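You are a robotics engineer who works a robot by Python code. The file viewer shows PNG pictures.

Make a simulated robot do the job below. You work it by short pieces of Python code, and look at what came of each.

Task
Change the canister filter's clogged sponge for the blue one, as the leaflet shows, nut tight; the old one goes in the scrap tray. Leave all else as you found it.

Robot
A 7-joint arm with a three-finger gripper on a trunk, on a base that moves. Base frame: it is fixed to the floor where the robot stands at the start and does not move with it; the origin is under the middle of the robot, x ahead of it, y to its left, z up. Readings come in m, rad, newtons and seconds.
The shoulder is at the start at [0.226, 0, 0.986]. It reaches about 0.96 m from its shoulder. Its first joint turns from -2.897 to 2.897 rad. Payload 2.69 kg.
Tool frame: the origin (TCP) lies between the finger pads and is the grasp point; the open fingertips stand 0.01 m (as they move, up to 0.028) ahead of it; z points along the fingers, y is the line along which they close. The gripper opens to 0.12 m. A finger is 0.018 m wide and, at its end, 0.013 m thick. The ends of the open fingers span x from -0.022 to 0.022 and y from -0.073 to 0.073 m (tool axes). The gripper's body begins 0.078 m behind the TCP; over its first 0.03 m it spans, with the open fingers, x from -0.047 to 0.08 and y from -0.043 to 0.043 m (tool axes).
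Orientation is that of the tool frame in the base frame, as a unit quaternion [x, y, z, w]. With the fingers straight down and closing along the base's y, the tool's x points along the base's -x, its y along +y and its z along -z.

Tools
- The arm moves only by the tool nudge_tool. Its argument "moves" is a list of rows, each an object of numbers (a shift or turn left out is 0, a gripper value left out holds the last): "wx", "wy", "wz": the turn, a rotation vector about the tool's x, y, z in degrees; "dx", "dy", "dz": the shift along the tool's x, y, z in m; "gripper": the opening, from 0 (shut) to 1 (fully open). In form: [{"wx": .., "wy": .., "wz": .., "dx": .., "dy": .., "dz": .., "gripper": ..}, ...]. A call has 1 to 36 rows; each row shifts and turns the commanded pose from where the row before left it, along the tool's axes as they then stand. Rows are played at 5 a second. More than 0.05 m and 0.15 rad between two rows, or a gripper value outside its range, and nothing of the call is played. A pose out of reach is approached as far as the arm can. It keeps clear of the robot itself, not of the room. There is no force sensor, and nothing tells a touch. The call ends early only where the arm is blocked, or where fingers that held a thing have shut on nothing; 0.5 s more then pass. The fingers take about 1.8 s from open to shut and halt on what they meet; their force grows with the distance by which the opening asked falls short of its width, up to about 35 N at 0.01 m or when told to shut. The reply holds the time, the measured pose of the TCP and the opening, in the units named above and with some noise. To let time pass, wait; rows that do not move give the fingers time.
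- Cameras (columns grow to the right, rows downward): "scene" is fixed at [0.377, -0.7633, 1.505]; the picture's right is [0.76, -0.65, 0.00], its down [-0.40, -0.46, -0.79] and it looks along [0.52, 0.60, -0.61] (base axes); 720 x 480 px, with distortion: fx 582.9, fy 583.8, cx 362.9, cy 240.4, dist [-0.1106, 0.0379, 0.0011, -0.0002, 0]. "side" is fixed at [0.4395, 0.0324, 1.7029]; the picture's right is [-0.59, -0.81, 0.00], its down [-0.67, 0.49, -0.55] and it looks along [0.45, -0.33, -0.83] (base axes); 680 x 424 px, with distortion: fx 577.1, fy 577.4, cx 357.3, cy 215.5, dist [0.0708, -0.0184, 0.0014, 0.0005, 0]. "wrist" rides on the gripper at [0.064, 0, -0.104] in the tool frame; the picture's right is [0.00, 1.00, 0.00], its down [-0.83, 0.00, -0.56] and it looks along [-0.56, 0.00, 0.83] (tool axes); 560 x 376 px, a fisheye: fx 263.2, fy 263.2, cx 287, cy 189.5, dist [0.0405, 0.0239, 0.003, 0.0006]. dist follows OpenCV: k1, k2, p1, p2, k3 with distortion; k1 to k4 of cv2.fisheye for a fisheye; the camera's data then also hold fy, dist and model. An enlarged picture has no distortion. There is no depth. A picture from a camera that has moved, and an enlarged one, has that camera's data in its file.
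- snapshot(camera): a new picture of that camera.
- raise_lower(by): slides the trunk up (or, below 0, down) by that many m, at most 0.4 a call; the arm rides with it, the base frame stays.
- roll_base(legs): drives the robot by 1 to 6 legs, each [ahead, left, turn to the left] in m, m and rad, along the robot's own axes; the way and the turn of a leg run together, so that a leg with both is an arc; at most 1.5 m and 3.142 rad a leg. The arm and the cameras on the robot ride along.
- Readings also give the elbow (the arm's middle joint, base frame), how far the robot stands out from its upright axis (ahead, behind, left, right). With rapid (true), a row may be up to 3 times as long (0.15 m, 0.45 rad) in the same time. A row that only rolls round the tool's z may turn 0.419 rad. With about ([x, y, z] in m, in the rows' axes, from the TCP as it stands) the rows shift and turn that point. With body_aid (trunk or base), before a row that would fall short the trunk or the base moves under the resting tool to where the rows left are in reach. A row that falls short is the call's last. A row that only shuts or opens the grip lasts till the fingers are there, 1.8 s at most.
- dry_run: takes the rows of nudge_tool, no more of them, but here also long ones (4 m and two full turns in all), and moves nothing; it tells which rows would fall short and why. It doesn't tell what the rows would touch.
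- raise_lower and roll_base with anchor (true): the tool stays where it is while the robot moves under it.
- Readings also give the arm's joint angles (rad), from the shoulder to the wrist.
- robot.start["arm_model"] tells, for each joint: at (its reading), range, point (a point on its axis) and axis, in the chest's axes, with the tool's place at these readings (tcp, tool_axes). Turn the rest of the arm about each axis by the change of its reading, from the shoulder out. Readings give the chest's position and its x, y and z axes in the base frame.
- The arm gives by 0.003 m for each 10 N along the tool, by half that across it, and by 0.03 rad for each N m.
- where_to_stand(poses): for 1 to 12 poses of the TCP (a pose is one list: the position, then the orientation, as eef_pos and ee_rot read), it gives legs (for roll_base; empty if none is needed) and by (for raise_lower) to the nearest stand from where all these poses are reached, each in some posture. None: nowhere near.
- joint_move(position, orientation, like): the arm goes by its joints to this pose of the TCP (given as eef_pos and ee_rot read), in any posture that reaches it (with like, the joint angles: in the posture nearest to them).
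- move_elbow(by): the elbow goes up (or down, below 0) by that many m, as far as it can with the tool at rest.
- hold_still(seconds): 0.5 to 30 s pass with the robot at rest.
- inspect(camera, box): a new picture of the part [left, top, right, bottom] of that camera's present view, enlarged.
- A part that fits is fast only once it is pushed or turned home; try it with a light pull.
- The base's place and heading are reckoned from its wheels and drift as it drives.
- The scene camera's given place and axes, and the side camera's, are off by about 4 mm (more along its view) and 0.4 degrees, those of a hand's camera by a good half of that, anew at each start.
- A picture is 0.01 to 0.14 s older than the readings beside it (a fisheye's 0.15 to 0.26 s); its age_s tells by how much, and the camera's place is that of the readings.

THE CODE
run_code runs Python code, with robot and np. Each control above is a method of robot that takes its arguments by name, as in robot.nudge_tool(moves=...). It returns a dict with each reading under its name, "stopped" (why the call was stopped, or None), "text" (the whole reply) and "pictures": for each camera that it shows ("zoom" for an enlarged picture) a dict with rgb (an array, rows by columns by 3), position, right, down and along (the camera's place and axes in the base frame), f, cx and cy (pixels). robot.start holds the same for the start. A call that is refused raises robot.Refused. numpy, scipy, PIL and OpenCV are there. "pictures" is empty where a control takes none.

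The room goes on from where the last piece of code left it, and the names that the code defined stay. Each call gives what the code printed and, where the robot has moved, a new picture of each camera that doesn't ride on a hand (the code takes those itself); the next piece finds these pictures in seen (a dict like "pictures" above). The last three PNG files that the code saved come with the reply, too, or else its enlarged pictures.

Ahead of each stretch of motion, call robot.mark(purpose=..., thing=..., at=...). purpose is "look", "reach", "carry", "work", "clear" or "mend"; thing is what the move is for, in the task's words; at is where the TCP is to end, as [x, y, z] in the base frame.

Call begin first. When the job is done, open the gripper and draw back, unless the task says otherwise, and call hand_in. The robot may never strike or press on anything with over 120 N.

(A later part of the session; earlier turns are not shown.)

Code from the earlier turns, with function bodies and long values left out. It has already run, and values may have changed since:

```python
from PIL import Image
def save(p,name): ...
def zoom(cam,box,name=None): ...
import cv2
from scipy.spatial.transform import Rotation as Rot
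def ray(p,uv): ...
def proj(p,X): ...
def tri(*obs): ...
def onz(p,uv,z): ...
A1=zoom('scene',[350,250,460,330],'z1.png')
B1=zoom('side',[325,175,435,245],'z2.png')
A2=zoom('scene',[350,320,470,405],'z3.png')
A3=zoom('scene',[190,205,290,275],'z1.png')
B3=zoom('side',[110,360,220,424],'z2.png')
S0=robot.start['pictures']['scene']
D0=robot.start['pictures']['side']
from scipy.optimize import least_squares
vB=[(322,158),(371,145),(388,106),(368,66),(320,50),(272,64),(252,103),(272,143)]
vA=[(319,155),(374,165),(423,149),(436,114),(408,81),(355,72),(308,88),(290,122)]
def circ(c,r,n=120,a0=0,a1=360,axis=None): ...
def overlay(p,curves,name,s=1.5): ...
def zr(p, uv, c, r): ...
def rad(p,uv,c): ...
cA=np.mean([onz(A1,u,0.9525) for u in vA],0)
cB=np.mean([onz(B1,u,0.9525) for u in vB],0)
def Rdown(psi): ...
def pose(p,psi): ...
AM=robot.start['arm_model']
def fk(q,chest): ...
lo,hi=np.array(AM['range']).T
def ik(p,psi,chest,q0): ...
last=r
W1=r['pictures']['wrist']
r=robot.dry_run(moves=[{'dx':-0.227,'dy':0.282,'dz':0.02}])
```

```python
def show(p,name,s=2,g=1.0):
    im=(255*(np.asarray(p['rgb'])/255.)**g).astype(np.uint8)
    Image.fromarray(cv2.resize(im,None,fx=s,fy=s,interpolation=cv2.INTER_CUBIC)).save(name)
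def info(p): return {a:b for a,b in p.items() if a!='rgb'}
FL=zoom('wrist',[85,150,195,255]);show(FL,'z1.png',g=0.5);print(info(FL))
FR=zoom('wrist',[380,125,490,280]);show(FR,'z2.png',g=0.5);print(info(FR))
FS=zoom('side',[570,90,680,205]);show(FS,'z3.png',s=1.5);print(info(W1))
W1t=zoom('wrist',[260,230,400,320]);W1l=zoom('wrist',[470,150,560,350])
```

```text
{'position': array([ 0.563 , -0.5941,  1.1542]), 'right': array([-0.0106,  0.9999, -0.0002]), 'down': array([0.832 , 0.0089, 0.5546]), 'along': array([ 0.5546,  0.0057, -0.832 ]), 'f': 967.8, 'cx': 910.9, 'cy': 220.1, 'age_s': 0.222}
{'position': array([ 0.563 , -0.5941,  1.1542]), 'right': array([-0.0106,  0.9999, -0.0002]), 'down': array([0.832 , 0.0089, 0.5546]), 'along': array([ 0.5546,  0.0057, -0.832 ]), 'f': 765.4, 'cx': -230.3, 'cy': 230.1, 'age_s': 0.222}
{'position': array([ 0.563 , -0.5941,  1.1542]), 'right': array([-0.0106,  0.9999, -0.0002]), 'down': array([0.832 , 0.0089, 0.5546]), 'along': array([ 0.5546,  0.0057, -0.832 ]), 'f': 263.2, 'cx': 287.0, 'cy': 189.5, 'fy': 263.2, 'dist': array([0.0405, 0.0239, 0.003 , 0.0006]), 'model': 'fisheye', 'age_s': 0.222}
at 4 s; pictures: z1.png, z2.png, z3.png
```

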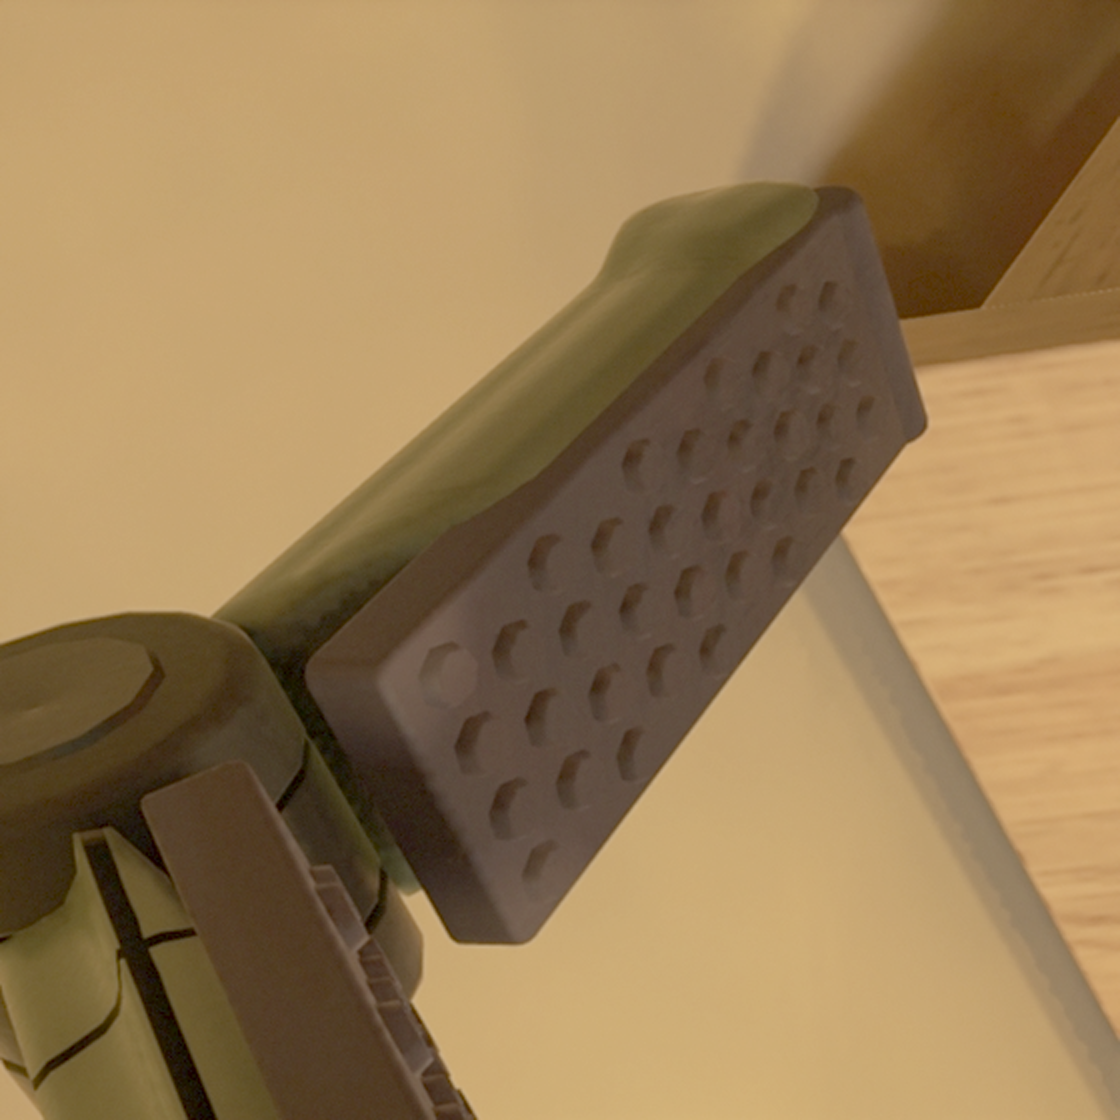

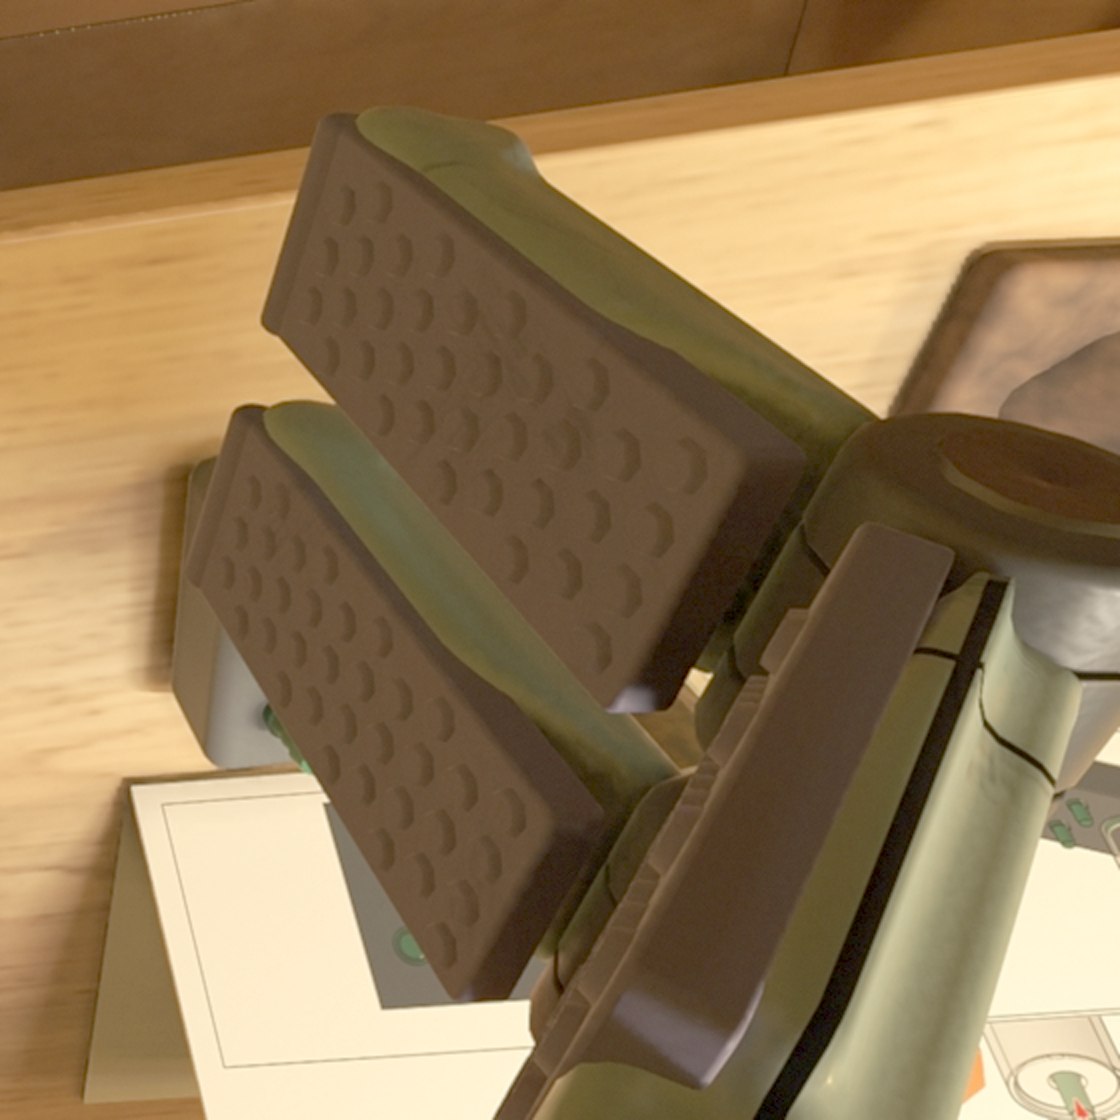

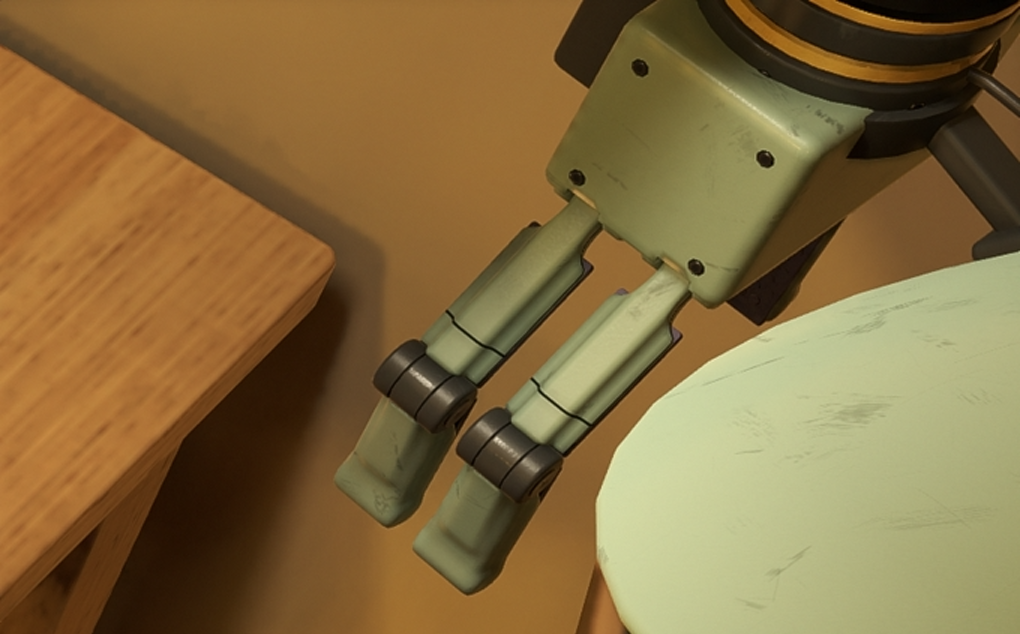

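```python
def camR(p): return np.stack([p['right'],p['down'],p['along']],1)
Rt=Rot.from_quat(last['ee_rot']).as_matrix()
HE_R0=Rot.from_matrix(Rt.T@camR(W1)).as_matrix();HE_t0=Rt.T@(W1['position']-np.array(last['eef_pos']))
print(HE_R0,HE_t0,last['ee_rot'],last['eef_pos'])
Rt0=Rot.from_quat(robot.start['ee_rot']).as_matrix();Ws=robot.start['pictures']['wrist']
print(Rt0.T@camR(Ws),Rt0.T@(Ws['position']-np.array(robot.start['eef_pos'])))
def u2(u,s=2): return (np.array(u,float)+.5)/s-.5
obsF=[(FL,0,-1,[(862,190),(930,428),(377,678),(527,948)]),(FR,1,1,[(321,113),(260,324),(747,452),(610,716)]),(FR,-1,1,[(234,406),(187,581),(556,823),(458,1003)])]
def resF(x):
    R=HE_R0@Rot.from_rotvec(x[:3]).as_matrix();t=HE_t0+x[3:6];L,w,s=x[6:9];out=[]
    for p,k,sy,us in obsF:
        P=[(k*s+w/2,sy*.06,.01),(k*s-w/2,sy*.06,.01),(k*s+w/2,sy*.06,.01-L),(k*s-w/2,sy*.06,.01-L)]
        for X,u in zip(P,us):
            c=R.T@(np.array(X)-t);out+=list((np.array([p['f']*c[0]/c[2]+p['cx'],p['f']*c[1]/c[2]+p['cy']])-u2(u))/1.5)
    return np.r_[out,x[:3]/0.004,x[3:6]/0.003]
s=least_squares(resF,np.r_[np.zeros(6),0.04,0.018,0.013]);print(s.x,s.fun.round(1),HE_t0+s.x[3:6])
```

```text
[[ 0.0046 -0.8332 -0.553 ]
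 [ 1.      0.0039  0.0024]
 [ 0.0002 -0.553   0.8332]] [ 0.0644  0.0002 -0.105 ] [-0.003, 1.0, 0.0, 0.001] [0.6276, -0.5939, 1.0493]
[[ 0.0019 -0.831  -0.5562]
 [ 1.      0.0009  0.002 ]
 [-0.0012 -0.5562  0.831 ]] [ 0.0648 -0.0011 -0.1036]
[ 0.0171  0.0012 -0.0001 -0.0031  0.0003  0.0036  0.0477  0.0172  0.0128] [-1.8 -0.2 -2.1 -2.2  2.2 -1.6  0.4  3.4  0.8  0.7  1.4 -1.7 -1.8  0.1
 -0.6 -0.1  1.6  0.   1.3 -3.6 -0.6 -0.2 -0.3  3.7  4.3  0.3 -0.  -1.
  0.1  1.2] [ 0.0613  0.0005 -0.1014]
at 4 s; pictures: none, as the robot has not moved
```

```python
ST={'p':np.array([0.6280,-0.5936,1.0500]),'psi':0.33,'g':1.0}
LOG=[]
def plan(wps,v=0.035,acc=0.012,blend=0.04,vend=None,wmax=8.0):
    # wps: (pos, yaw or None, opening in m or None[, top speed of that leg]); corners are rounded
    P=[np.r_[ST['p'],ST['psi'],ST['g']]];V=[]
    for w in wps:
        a=P[-1];P.append(np.r_[a[:3] if w[0] is None else w[0],a[3] if w[1] is None else w[1],a[4] if w[2] is None else w[2]/0.12]);V.append(w[3] if len(w)>3 else v)
    P=np.array(P);L=np.linalg.norm(np.diff(P[:,:3],axis=0),axis=1);D=[P[0]];VV=[V[0]]
    bl=blend if hasattr(blend,'__len__') else [blend]*len(P)
    for i in range(1,len(P)):
        if i<len(P)-1:
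            b=min(bl[i-1],L[i-1]*(0.5 if i>1 else 1),L[i]*(0.5 if i<len(P)-2 else 1))
            a=P[i]+(P[i-1]-P[i])*b/max(L[i-1],1e-9);c=P[i]+(P[i+1]-P[i])*b/max(L[i],1e-9)
            D+=list(np.linspace(D[-1],a,120)[1:]);VV+=[V[i-1]]*119
            for t in np.linspace(0,1,50)[1:]: D.append((1-t)**2*a+2*t*(1-t)*P[i]+t*t*c);VV.append(min(max(V[i-1],V[i]),max(0.012,b*0.7)))
        else: D+=list(np.linspace(D[-1],P[i],120)[1:]);VV+=[V[i-1]]*119
    D=np.array(D);VV=np.array(VV)
    ds=np.maximum(np.linalg.norm(np.diff(D[:,:3],axis=0),axis=1),np.abs(np.diff(D[:,3]))/wmax*VV[1:])+1e-9
    u=VV.copy();u[0]=min(u[0],0.004);u[-1]=min(u[-1],vend or 0.002)
    for i in range(1,len(u)):u[i]=min(u[i],np.sqrt(u[i-1]**2+2*acc*ds[i-1]))
    for i in range(len(u)-2,-1,-1):u[i]=min(u[i],np.sqrt(u[i+1]**2+2*acc*ds[i]))
    T=np.r_[0,np.cumsum(2*ds/(u[1:]+u[:-1]))];n=max(1,int(np.ceil(T[-1])))
    tt=np.linspace(0,T[-1],n+1)
    return np.stack([np.interp(tt,T,D[:,k]) for k in range(5)],1)
def torows(Q):
    rows=[]
    for a,b in zip(Q[:-1],Q[1:]):
        d=Rdown(a[3]).inv().apply(b[:3]-a[:3]);row={'dx':float(d[0]),'dy':float(d[1]),'dz':float(d[2]),'wz':float(-(b[3]-a[3]))}
        if abs(b[4]-a[4])>1e-9:row['gripper']=float(np.clip(b[4],0,1))
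        rows.append(row)
    return rows
def report(r):
    R=Rot.from_quat(r['ee_rot']);e=(R*Rdown(ST['psi']).inv()).as_rotvec(degrees=True)
    print('t',r['time'],'stop',r['stopped'],'| cmd',ST['p'],round(ST['psi'],1),'| err mm',((np.array(r['eef_pos'])-ST['p'])*1e3).round(1),'deg',e.round(2),'| w',r['gripper_width'],'| q',r['joint angles'],'elbow',r['elbow'],'chest z',r['chest position'][2])
def play(Q):
    global last
    rows=torows(Q)
    for i in range(0,len(rows),36):
        r=robot.nudge_tool(moves=rows[i:i+36]);last=r;e=Q[min(i+36,len(rows))]
        ST.update(p=e[:3].copy(),psi=float(e[3]),g=float(e[4]));LOG.append((dict(ST),r));report(r)
        if r['stopped']: print(r['text']);raise RuntimeError('stopped')
    return r
def go(wps,check=True,**k):
    Q=plan(wps,**k)
    if check:
        d=robot.dry_run(moves=torows(Q[np.unique(np.linspace(0,len(Q)-1,min(len(Q),37)).round().astype(int))]))
        if 'every row is in reach' not in d['text']: print(d['text']);raise RuntimeError('dry run')
    return play(Q)
def grip(w):
    global last
    r=robot.nudge_tool(moves=[{'gripper':float(w/0.12)}]);ST['g']=w/0.12;last=r;LOG.append((dict(ST),r));report(r);return r
def tag(p):
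    p['st']=dict(ST);p['rd']={k:v for k,v in last.items() if k!='pictures'};return p
def wsnap(): return tag(robot.snapshot(camera='wrist')['pictures']['wrist'])
def look(cam,X,half,name=None,s=1.5,g=1.0):
    full=robot.snapshot(camera=cam)['pictures'][cam];u=proj(full,X)[0];H,W=full['rgb'].shape[:2]
    hy=half if cam=='wrist' else half*H/W
    box=[int(max(0,u[0]-half)),int(max(0,u[1]-hy)),int(min(W,u[0]+half)),int(min(H,u[1]+hy))]
    p=tag(zoom(cam,box));p['cam']=cam
    if name:show(p,name,s,g)
    return p
for p in (W1,W1t,W1l,FL,FR):tag(p)
NUT=np.array([0.855,-0.312,0.9525])
robot.mark(purpose='reach',thing='nut of the canister filter',at=[0.855,-0.312,0.966])
r=go([((0.82,-0.345,1.035),-14,0.06)])
print(r['pictures'].keys())
W2=wsnap();show(W2,'z1.png')
W2n=look('wrist',NUT,50,'z2.png',2)
```

```text
t 6.9 stop None | cmd [ 0.82  -0.345  1.035] -14.0 | err mm [0.1 0.5 0. ] deg [ 0.13  0.1  -0.01] | w 0.0611 | q [-1.051, 1.883, 1.011, 2.147, 0.986, 1.834, 2.126] elbow [0.6897, -0.0292, 1.1625] chest z 1.0315
dict_keys([])
at 7 s; pictures: scene, side, z1.png, z2.png
```

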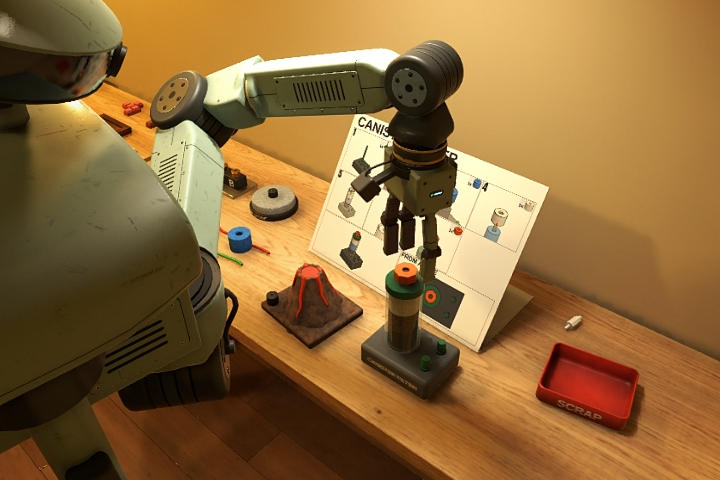

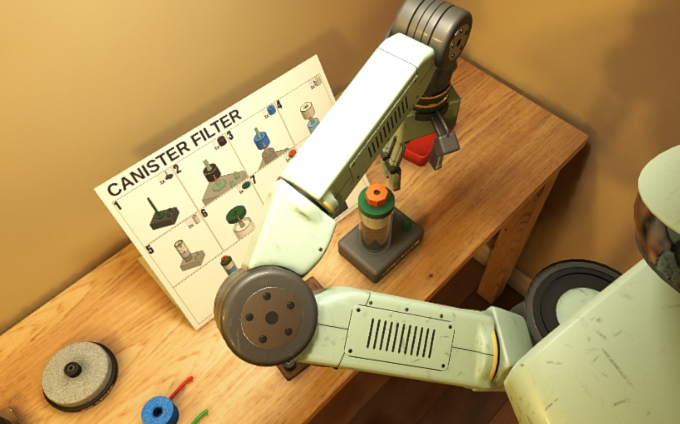

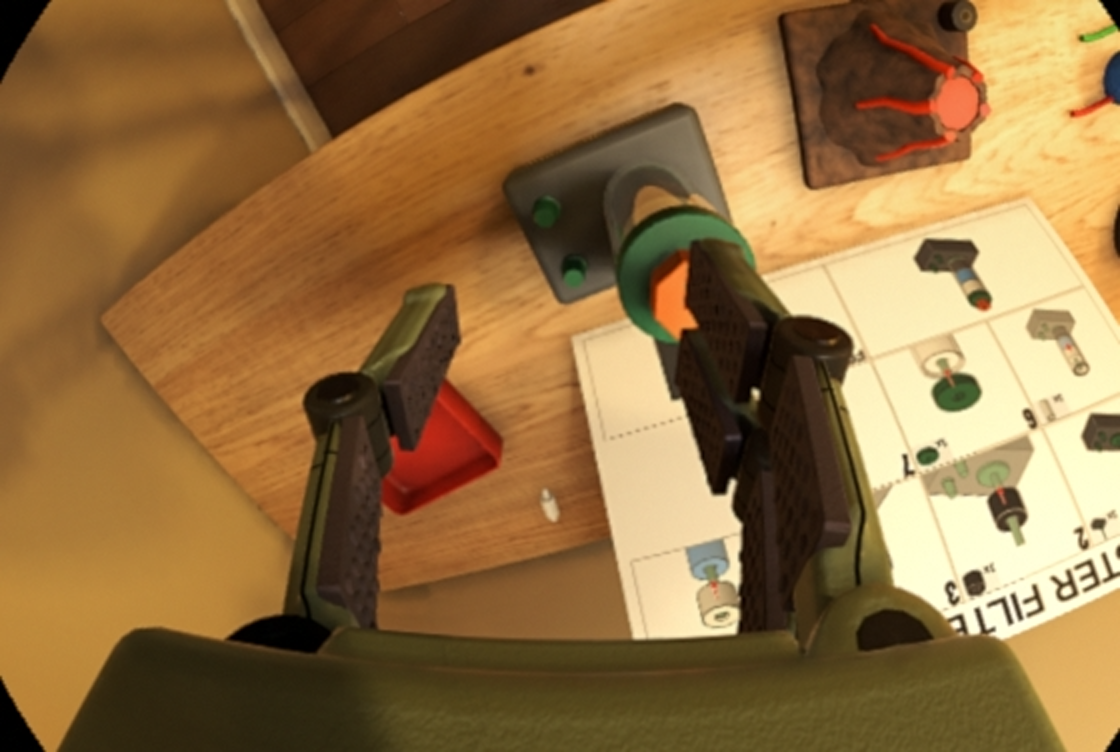

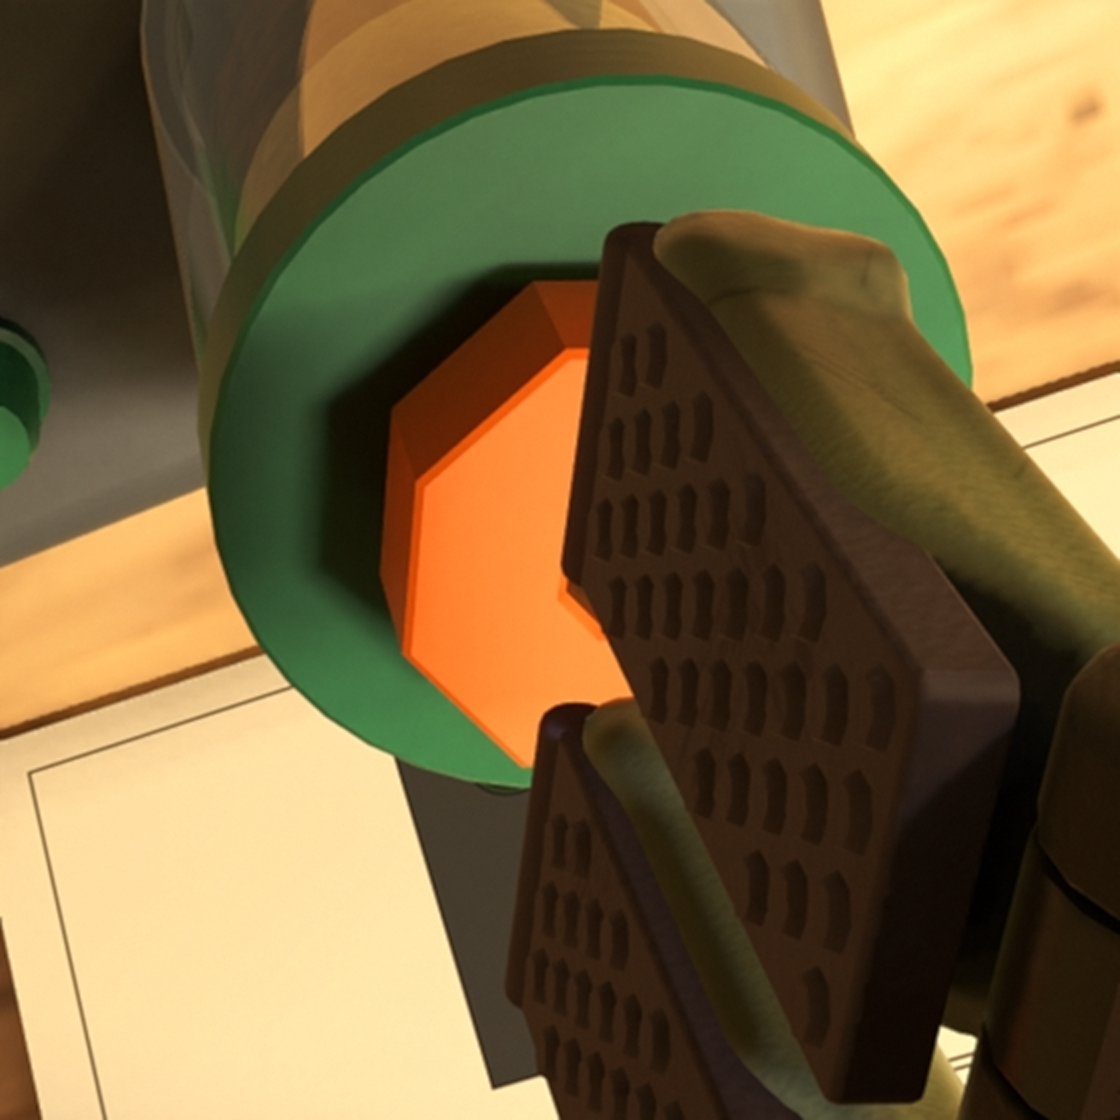

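```python
for z in (0.948,0.9525,0.957):
    P=np.array([onz(W2n,u2(u),z) for u in [(567,349),(416,484),(403,656),(521,767)]])
    angs=np.radians([188.5,233.5,278.5,323.5]);print(z,P-0.0179*np.c_[np.cos(angs),np.sin(angs),0*angs])
W2b=tag(zoom('wrist',[245,75,345,185]));show(W2b,'z1.png')
A5=look('scene',(0.83,-0.335,1.01),55,'z2.png');B5=look('side',(0.83,-0.335,1.01),55,'z3.png')
W2c=tag(zoom('wrist',[450,0,560,110]));W2k=tag(zoom('wrist',[230,5,300,65]));W2l=tag(zoom('wrist',[430,200,560,320]));W2v=tag(zoom('wrist',[240,210,340,310]))
```

```text
0.948 [[ 0.8561 -0.3038  0.948 ]
 [ 0.8569 -0.3044  0.948 ]
 [ 0.8577 -0.3043  0.948 ]
 [ 0.858  -0.3036  0.948 ]]
0.9525 [[ 0.8542 -0.3044  0.9525]
 [ 0.8548 -0.3047  0.9525]
 [ 0.8553 -0.3045  0.9525]
 [ 0.8553 -0.304   0.9525]]
0.957 [[ 0.8523 -0.305   0.957 ]
 [ 0.8527 -0.305   0.957 ]
 [ 0.8528 -0.3047  0.957 ]
 [ 0.8526 -0.3044  0.957 ]]
at 7 s; pictures: z1.png, z2.png, z3.png
```

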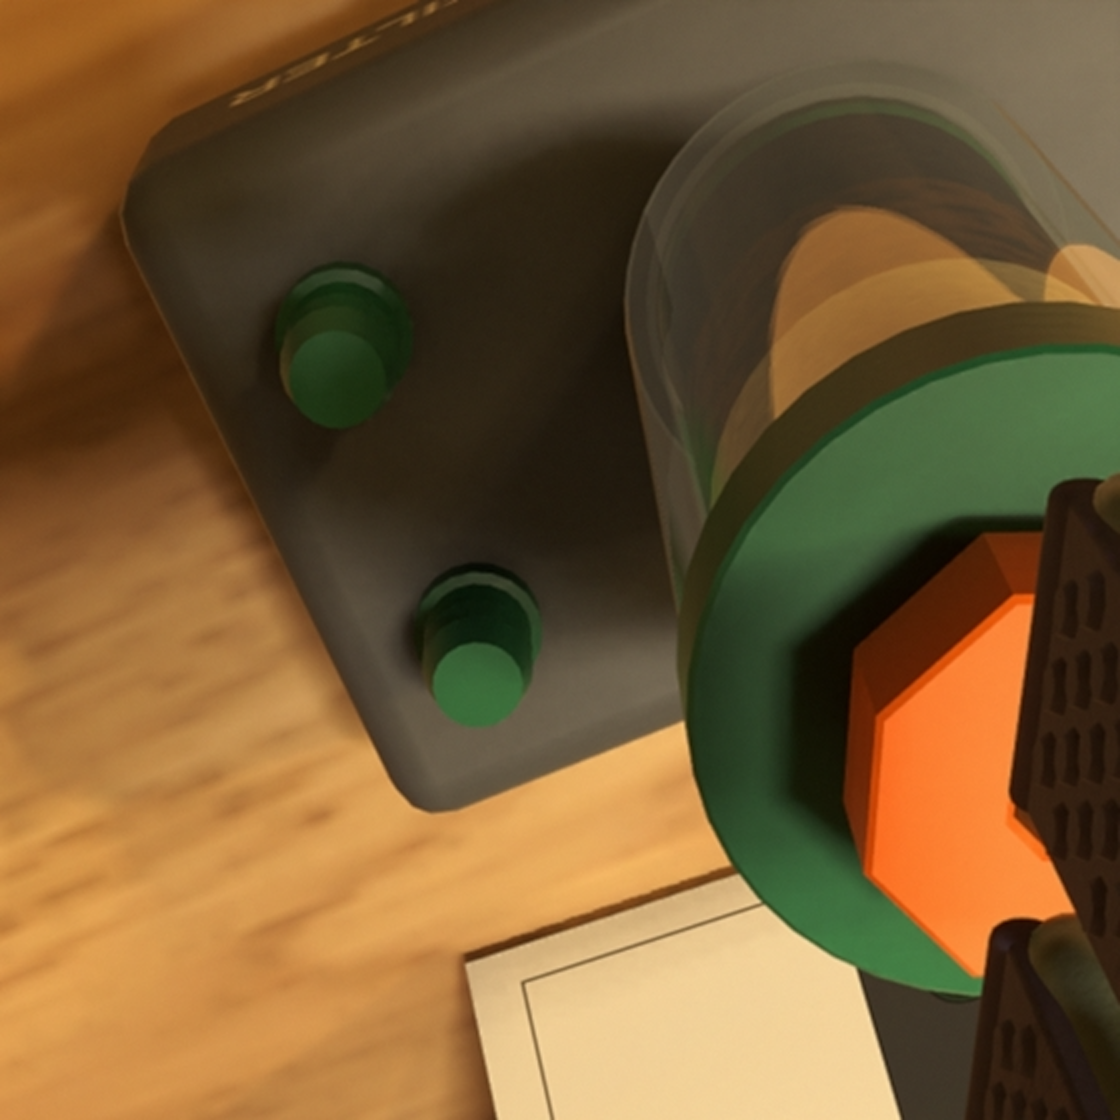

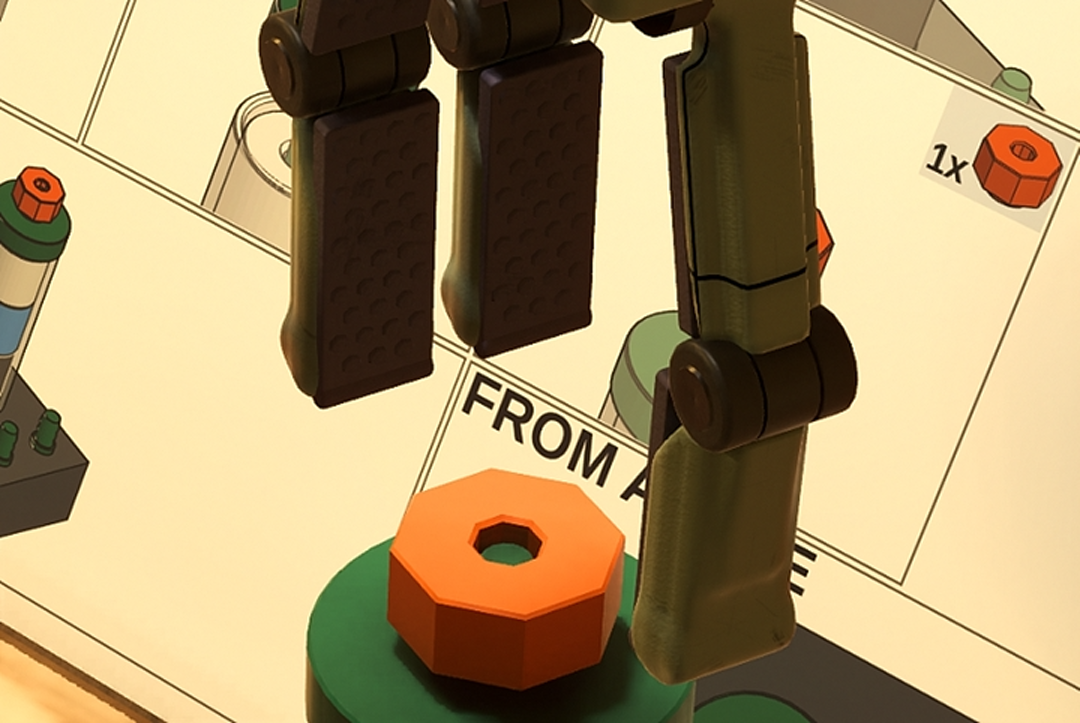

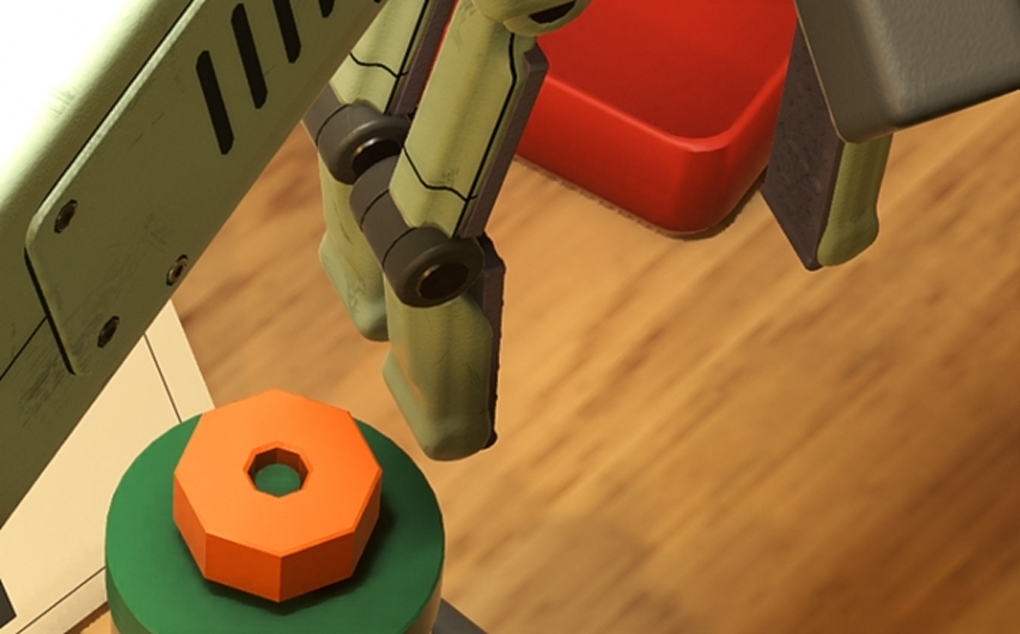

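```python
def T2W(x,st=None):
    st=st or ST;return st['p']+Rdown(st['psi']).apply(x)
def W2T(X,st=None):
    st=st or ST;return Rdown(st['psi']).inv().apply(np.array(X)-st['p'])
tip,e=tri((A5,u2((322,408),1.5)),(B5,u2((495,445),1.5)));print(tip,e)
exp=T2W([0.0213,0.030,0.0265]);print(exp,exp-tip,'nut',np.array([0.8554,-0.3099,0.9525])+exp-tip)
# tip depth from wrist camera with fitted mount
R=HE_R0@Rot.from_rotvec(s.x[:3]).as_matrix();t=HE_t0+s.x[3:6]
def rayT(p,u,R,t):
    d=R@np.array([(u[0]-p['cx'])/p['f'],(u[1]-p['cy'])/p['f'],1]);return t,d/np.linalg.norm(d)
for u,x in[((607,226),0.0214),((560,577),0.0042),((541,707),-0.0042),((504,1000),-0.0214)]:
    o,d=rayT(W2n,u2(u),R,t);print(o+d*(x-o[0])/d[0])
```

```text
[ 0.809  -0.3167  1.0064] [0.004675838701869328, 0.004675838701869413]
[ 0.8066 -0.3107  1.0085] [-0.0025  0.006   0.0021] nut [ 0.8529 -0.3039  0.9546]
[0.0214 0.0308 0.0274]
[0.0042 0.0302 0.0251]
[-0.0042  0.0306  0.0272]
[-0.0214  0.0302  0.0252]
at 7 s; pictures: none, as the robot has not moved
```

```python
NUT=np.array([0.8535,-0.3043,0.955])
robot.mark(purpose='reach',thing='nut of the canister filter',at=[0.8535,-0.3043,0.968])
go([((0.8535,-0.3043,1.005),None,None),((0.8535,-0.3043,0.988),None,0.055)],v=0.02)
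W3=wsnap();W3n=look('wrist',NUT,75,'z1.png',2)
A6=look('scene',NUT,55,'z2.png');B6=look('side',NUT,55,'z3.png')
W3b=look('wrist',(0.86,-0.37,0.825),45);W3l=look('wrist',(1.0,-0.1,0.9),60)
```

```text
t 8.9 stop None | cmd [ 0.8535 -0.3043  0.988 ] -14.0 | err mm [0.9 1.7 0.2] deg [ 0.03  0.23 -0.02] | w 0.054 | q [-1.14, 1.838, 1.148, 2.138, 1.108, 1.768, 2.29] elbow [0.6664, -0.0047, 1.1387] chest z 1.0307
at 9 s; pictures: scene, side, z1.png, z2.png, z3.png
```

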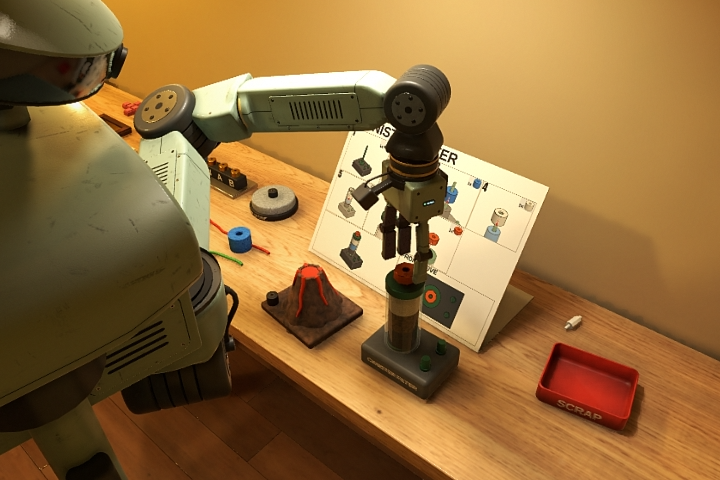

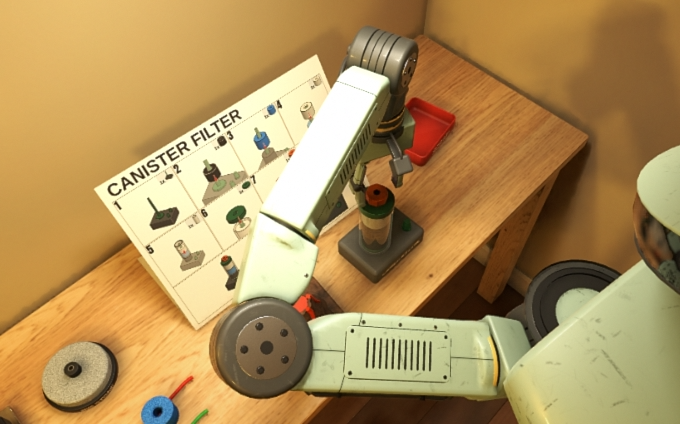

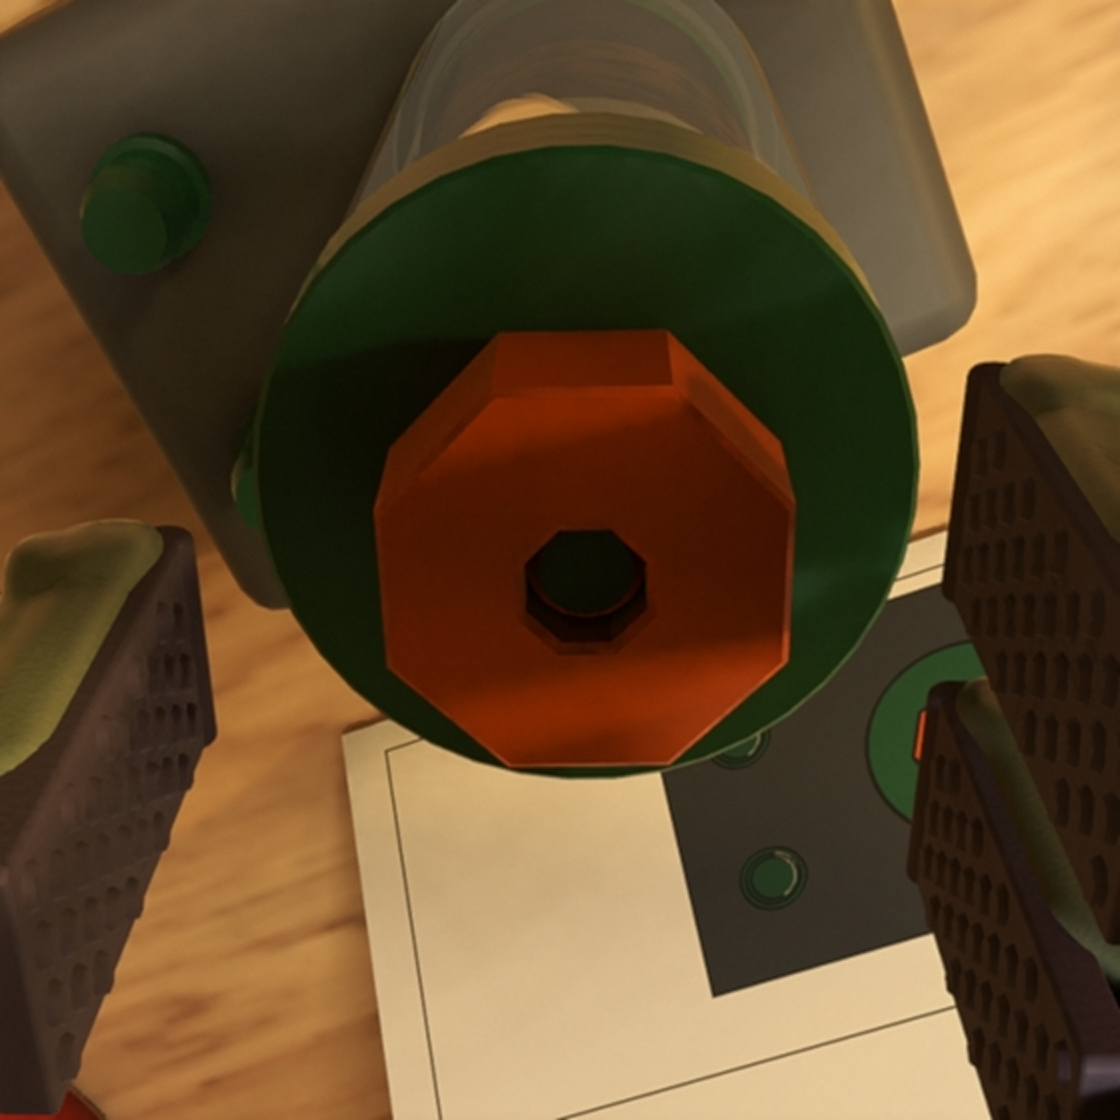

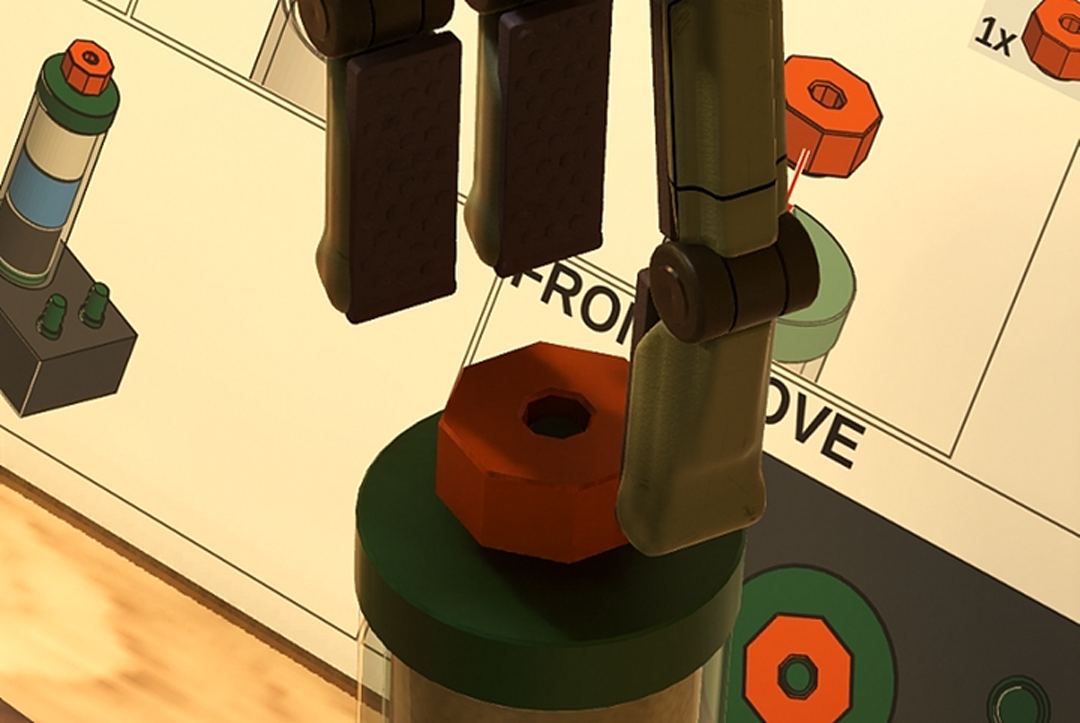

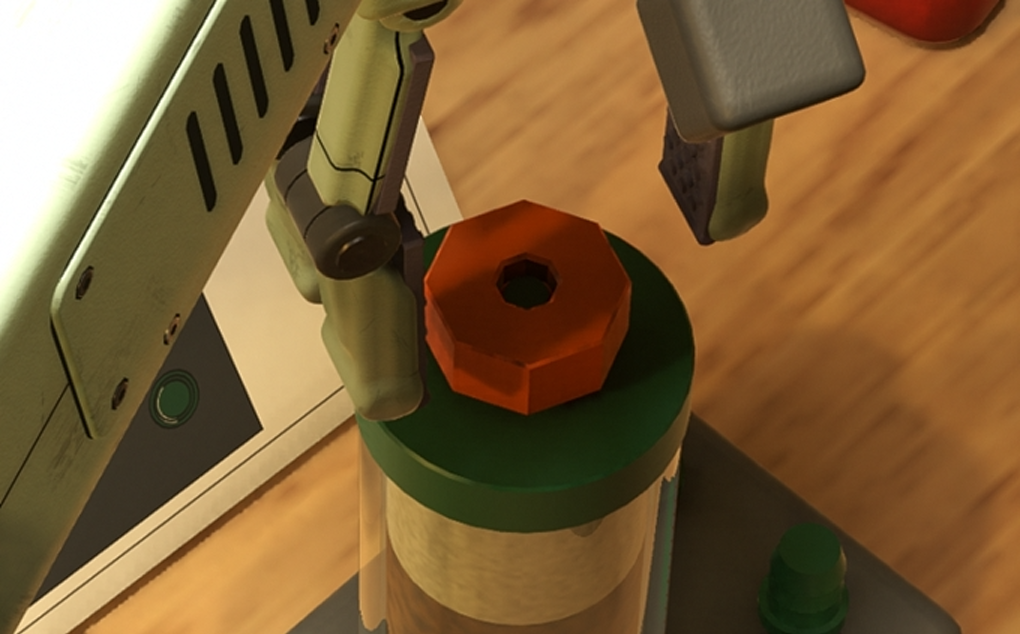

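```python
OBS=[]  # (picture, cam, uv, key, sigma in m at the point)
def camof(p):
    if np.allclose(p['position'],S0['position']):return 'scene'
    if np.allclose(p['position'],D0['position']):return 'side'
    return 'wrist'
def add(p,key,uv,sc=1,sig=0.0003): OBS.append((p,camof(p),u2(uv,sc),key,sig))
for p,v,c in((B1,vB,cB),(A1,vA,cA)):
    for u in v:
        X=onz(p,u,0.9525)-c;add(p,'n%d'%(round((np.degrees(np.arctan2(X[1],X[0]))-8.5)/45)%8),u)
for k,u in zip((4,5,6,7),[(567,349),(416,484),(403,656),(521,767)]):add(W2n,'n%d'%k,u,2)
for k,u in zip((4,3,2,1,0,7,6,5),[(492,388),(673,386),(793,501),(788,662),(670,766),(510,767),(387,666),(376,507)]):add(W3n,'n%d'%k,u,2)
add(A2,'barb1',(448,214));add(B1,'barb1',(506,278));add(W2b,'barb1',(337,379),2);add(W3n,'barb1',(125,232),2)
add(A2,'barb2',(537,123));add(W2b,'barb2',(478,684),2)
add(W2b,'Lin',(522,982),2);add(W3n,'Lin',(386,752),2);add(FR,'Lin',(163,803),2,0.0006)
add(W2b,'Lout',(466,961),2);add(W3n,'Lout',(342,736),2);add(FR,'Lout',(131,784),2,0.0006)
add(W2n,'sqTR',(493,1088),2);add(W3n,'sqTR',(713,997),2);add(FR,'sqTR',(382,1008),2,0.0006);add(A1,'sqTR',(719,265));add(B1,'sqTR',(72,27))
add(W3n,'dotT',(773,878),2);add(A1,'dotT',(649,299));add(B1,'dotT',(55.5,104))
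add(A1,'sqBR',(631,475));add(B1,'sqBR',(148,200));add(FR,'sqBR',(325,803),2,0.0006)
add(A3,'blue',(355,194));add(B3,'blue',(292,331));add(A3,'redend',(562,332));add(B3,'redend',(508,122),1,0.0006);add(A3,'greenend',(376,409));add(B3,'greenend',(603,327),1,0.0006)
# finger corners: key = ('T', x, side, opening id)
add(A5,('T',0.0212,1,0),(322,408),1.5,0.0005);add(A5,('T',0.0044,1,0),(433,374),1.5,0.0005);add(A5,('T',-0.0044,1,0),(481,358),1.5,0.0005);add(A5,('T',-0.0212,1,0),(592,324),1.5,0.0005)
add(B5,('T',0.0212,1,0),(495,445),1.5,0.0007);add(B5,('T',0.0084,-1,0),(808,269),1.5,0.0005);add(B5,('T',-0.0084,-1,0),(759,187),1.5,0.0005)
add(A6,('T',0.0212,1,1),(354,324),1.5,0.0005);add(A6,('T',0.0044,1,1),(456,293),1.5,0.0005);add(A6,('T',-0.0044,1,1),(501,277),1.5,0.0005);add(A6,('T',-0.0212,1,1),(602,246),1.5,0.0005)
add(B6,('T',0.0084,-1,1),(701,245),1.5,0.0005);add(B6,('T',-0.0084,-1,1),(657,168),1.5,0.0005)
for u,x in[((607,226),0.0212),((560,577),0.0044),((541,707),-0.0044),((504,1000),-0.0212)]:add(W2n,('T',x,1,0),u,2,0.0005)
for u,x,sd in[((970,365),0.0212,1),((942,596),0.0044,1),((930,685),-0.0044,1),((906,879),-0.0212,1),((190,528),0.0084,-1),((217,741),-0.0084,-1)]:add(W3n,('T',x,sd,1),u,2,0.0005)
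def orth(M): return Rot.from_matrix(M).as_matrix()
HE_Rn=orth(np.array([[0,-0.832,-0.5547],[1,0,0],[0,-0.5547,0.832]]));HE_tn=np.array([0.064,0,-0.104])
CAL={'scene':(orth(camR(S0)),S0['position'].copy()),'side':(orth(camR(D0)),D0['position'].copy()),'wrist':(HE_Rn,HE_tn)};LM={}
def fix(p,meas=False):
    q=dict(p);c=camof(p);R,t=CAL[c]
    if c=='wrist':
        Rw=Rdown(p['st']['psi']).as_matrix();pp=p['st']['p']
        if meas: Rw=Rot.from_quat(p['rd']['ee_rot']).as_matrix();pp=np.array(p['rd']['eef_pos'])
        t=pp+Rw@t;R=Rw@R
    q.update(position=t,right=R[:,0],down=R[:,1],along=R[:,2]);return q
def BA(verbose=True):
    keys=sorted({o[3] for o in OBS if isinstance(o[3],str)});keys=[k for k in keys if sum(o[3]==k for o in OBS)>1]
    obs=[o for o in OBS if not isinstance(o[3],str) or o[3] in keys]
    X0=np.array([tri(*[(fix(o[0]),o[2]) for o in obs if o[3]==k])[0] for k in keys])
    ts=sorted({o[0]['rd']['time'] for o in obs if 'rd' in o[0] and (o[1]=='wrist' or not isinstance(o[3],str))})
    base={'scene':(orth(camR(S0)),S0['position']),'side':(orth(camR(D0)),D0['position']),'wrist':(HE_Rn,HE_tn)}
    def unpack(x):
        C={}
        G=Rot.from_rotvec([0,0,x[20]]).as_matrix();g0=np.array([0.27,-0.31,0])
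        for i,c in enumerate(('scene','side','wrist')):
            R=base[c][0]@Rot.from_rotvec(x[6*i:6*i+3]).as_matrix();t=base[c][1]+x[6*i+3:6*i+6]
            if c!='wrist':R=G@R;t=G@(t-g0)+g0+np.r_[x[18:20],0]
            C[c]=(R,t)
        return C,x[21:25],x[25:25+6*len(ts)].reshape(-1,6),X0+x[25+6*len(ts):].reshape(-1,3)
    def f(x):
        C,F,D,X=unpack(x);out=[];cache={}
        for p,c,uv,k,sg in obs:
            R,t=C[c]
            if c=='wrist' or not isinstance(k,str):
                tm=p['rd']['time']
                if tm not in cache:
                    d=D[ts.index(tm)];cache[tm]=((Rot.from_rotvec(d[:3])*Rdown(p['st']['psi'])).as_matrix(),p['st']['p']+d[3:])
                Rw,tw=cache[tm]
            if c=='wrist':t=tw+Rw@t;R=Rw@R
            P=X[keys.index(k)] if isinstance(k,str) else tw+Rw@np.array([k[1],k[2]*((0.030,0.0275)[k[3]]+F[k[3]]),0.0265+F[2+k[3]]])
            v=R.T@(P-t);out+=[(v[0]-v[2]*(uv[0]-p['cx'])/p['f'])/sg,(v[1]-v[2]*(uv[1]-p['cy'])/p['f'])/sg]
        pr=np.r_[[.007]*3,[.005]*3,[.007]*3,[.005]*3,[.005]*3,[.003]*3,.01,.01,.01,.001,.001,.002,.002]
        return np.r_[out,x[:25]/pr,(D/np.r_[[.0015]*3,[.0004]*3]).ravel()]
    s=least_squares(f,np.zeros(25+6*len(ts)+X0.size),x_scale=1e-3,loss='soft_l1',f_scale=2.0)
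    C,F,D,X=unpack(s.x);CAL.update(C);LM.update(dict(zip(keys,X)))
    if verbose:
        e=np.linalg.norm(s.fun[:2*len(obs)].reshape(-1,2),axis=1)
        print('rms',np.sqrt((e**2).mean()),'worst',[(obs[i][1],obs[i][3],round(e[i],1)) for i in np.argsort(-e)[:5]])
        print('cams',s.x[:18].reshape(3,6),'odo',s.x[18:21],'F',F);print('pose dev',D*1e3)
BA()
N=np.array([LM['n%d'%k] for k in range(8)]);print(N.mean(0),np.linalg.norm(N-N.mean(0),axis=1),np.degrees(np.arctan2(*(N-N.mean(0))[:,1::-1].T))%45)
print({k:v for k,v in LM.items() if k[0]!='n'})
```

```text
rms 17.076511474938524 worst [('wrist', ('T', 0.0212, 1, 0), np.float64(81.0)), ('wrist', ('T', 0.0212, 1, 1), np.float64(79.9)), ('wrist', ('T', 0.0044, 1, 0), np.float64(54.1)), ('wrist', ('T', 0.0044, 1, 1), np.float64(52.5)), ('wrist', ('T', -0.0044, 1, 0), np.float64(41.5))]
cams [[-0.0031  0.006  -0.0045  0.0016  0.0068 -0.0026]
 [-0.0046 -0.0057 -0.0006 -0.0009 -0.0066 -0.0131]
 [-0.0043 -0.0028 -0.0065 -0.0066  0.0026  0.0166]] odo [0.0028 0.0006 0.0066] F [-0.0029 -0.0039 -0.0026 -0.0023]
pose dev [[-0.377  -1.4153 -1.181   0.17   -0.1445  0.1146]
 [-1.0991 -0.7433 -0.5805 -0.0323  0.8154 -0.1844]
 [ 2.9521  2.8852  0.7149 -0.1405 -0.5097  0.1351]]
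[ 0.8577 -0.3036  0.9461] [0.0178 0.0178 0.0175 0.0178 0.0179 0.0175 0.0176 0.0175] [ 9.3515  8.5164  8.9421 10.0553  9.3924  8.8145  9.3245  9.4021]
{'Lin': array([ 0.9682, -0.3725,  0.7592]), 'Lout': array([ 0.966 , -0.3819,  0.7522]), 'barb1': array([ 0.8486, -0.3685,  0.8152]), 'barb2': array([ 0.8918, -0.361 ,  0.8147]), 'blue': array([0.8168, 0.14  , 0.777 ]), 'dotT': array([ 0.9856, -0.2999,  0.8046]), 'greenend': array([0.7832, 0.0784, 0.7499]), 'redend': array([0.845 , 0.0743, 0.7494]), 'sqBR': array([ 0.9636, -0.3185,  0.7617]), 'sqTR': array([ 0.9967, -0.3143,  0.8213])}
at 9 s; pictures: none, as the robot has not moved
```

```python
CAL={'scene':(orth(camR(S0)),S0['position'].copy()),'side':(orth(camR(D0)),D0['position'].copy()),'wrist':(HE_Rn,HE_tn)}
print(HE_Rn)
for p,c,uv,k,sg in OBS:
    if not isinstance(k,str):
        X=T2W([k[1],k[2]*(0.030,0.0275)[k[3]],0.0265],p['st']);print(c,k,uv,proj(fix(p),X)[0],proj(p,X)[0])
for p in (W2n,W3n,W2b,FR):print({k:v for k,v in p.items() if k not in('rgb','rd')})
```

```text
[[ 0.     -0.832  -0.5547]
 [ 1.      0.      0.    ]
 [ 0.     -0.5547  0.832 ]]
wrist ('T', 0.0212, 1, 0) [214.5    271.8333] [ 917.8415 -880.8254] [203.8845 240.2678]
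wrist ('T', 0.0044, 1, 0) [288.5    249.1667] [ 861.3405 -437.7591] [273.5972 218.0569]
wrist ('T', -0.0044, 1, 0) [320.5 238.5] [ 834.6132 -228.1699] [309.6995 206.5544]
wrist ('T', -0.0212, 1, 0) [394.5    215.8333] [788.2378 135.4942] [377.8468 184.8422]
side ('T', 0.0212, 1, 0) [329.8333 296.5   ] [323.4658 327.7737] [323.5397 327.7023]
side ('T', 0.0084, -1, 0) [538.5    179.1667] [524.2795 214.5687] [524.3385 214.4998]
side ('T', -0.0084, -1, 0) [505.8333 124.5   ] [494.5388 164.7807] [494.6003 164.7134]
wrist ('T', 0.0212, 1, 1) [235.8333 215.8333] [ 878.8797 -965.5254] [224.8151 178.8604]
wrist ('T', 0.0044, 1, 1) [303.8333 195.1667] [ 827.0871 -522.4591] [289.1162 158.2389]
wrist ('T', -0.0044, 1, 1) [333.8333 184.5   ] [ 802.5871 -312.8699] [322.446  147.5501]
wrist ('T', -0.0212, 1, 1) [401.1667 163.8333] [760.0763  50.7942] [385.4155 127.3557]
side ('T', 0.0084, -1, 1) [467.1667 163.1667] [457.3679 193.2179] [457.4448 193.1463]
side ('T', -0.0084, -1, 1) [437.8333 111.8333] [430.9167 144.2756] [430.9957 144.2055]
wrist ('T', 0.0212, 1, 0) [303.25 112.75] [298.3545 106.7866] [312.2043 107.5913]
wrist ('T', 0.0044, 1, 0) [279.75 288.25] [278.0465 266.0364] [290.2282 266.9849]
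wrist ('T', -0.0044, 1, 0) [270.25 353.25] [268.44   341.3683] [279.8328 342.3831]
wrist ('T', -0.0212, 1, 0) [251.75 499.75] [251.7715 472.0788] [261.7958 473.2063]
wrist ('T', 0.0212, 1, 1) [484.75 182.25] [479.7065 179.1803] [470.8132 183.4902]
wrist ('T', 0.0044, 1, 1) [470.75 297.75] [467.3235 285.1129] [458.5388 289.2859]
wrist ('T', -0.0044, 1, 1) [464.75 342.25] [461.4658 335.2235] [452.7295 339.3572]
wrist ('T', -0.0212, 1, 1) [452.75 439.25] [451.3019 422.1718] [442.6453 426.2758]
wrist ('T', 0.0084, -1, 1) [ 94.75 263.75] [112.8783 261.1753] [103.7774 263.7605]
wrist ('T', -0.0084, -1, 1) [108.25 370.25] [124.0697 356.9137] [114.9882 359.6298]
{'position': array([ 0.7577, -0.3312,  1.1388]), 'right': array([0.2374, 0.9714, 0.0013]), 'down': array([ 0.8084, -0.1983,  0.5542]), 'along': array([ 0.5387, -0.1305, -0.8324]), 'f': 1361.4, 'cx': -10.3, 'cy': 485.2, 'age_s': 0.202, 'st': {'p': array([ 0.82 , -0.345,  1.035]), 'psi': -14.0, 'g': 0.5}, 'cam': 'wrist'}
{'position': array([ 0.7917, -0.2878,  1.0918]), 'right': array([0.2371, 0.9715, 0.0002]), 'down': array([ 0.8101, -0.1979,  0.5519]), 'along': array([ 0.5362, -0.1306, -0.8339]), 'f': 905.6, 'cx': 291.5, 'cy': 430.9, 'age_s': 0.195, 'st': {'p': array([ 0.8535, -0.3043,  0.988 ]), 'psi': -14.0, 'g': 0.45833333333333337}, 'cam': 'wrist'}
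{'position': array([ 0.7577, -0.3312,  1.1388]), 'right': array([0.2374, 0.9714, 0.0013]), 'down': array([ 0.8084, -0.1983,  0.5542]), 'along': array([ 0.5387, -0.1305, -0.8324]), 'f': 1244.0, 'cx': 238.4, 'cy': 581.1, 'age_s': 0.202, 'st': {'p': array([ 0.82 , -0.345,  1.035]), 'psi': -14.0, 'g': 0.5}}
{'position': array([ 0.563 , -0.5941,  1.1542]), 'right': array([-0.0106,  0.9999, -0.0002]), 'down': array([0.832 , 0.0089, 0.5546]), 'along': array([ 0.5546,  0.0057, -0.832 ]), 'f': 765.4, 'cx': -230.3, 'cy': 230.1, 'age_s': 0.222, 'st': {'p': array([ 0.628 , -0.5936,  1.05  ]), 'psi': 0.33, 'g': 1.0}}
at 9 s; pictures: none, as the robot has not moved
```

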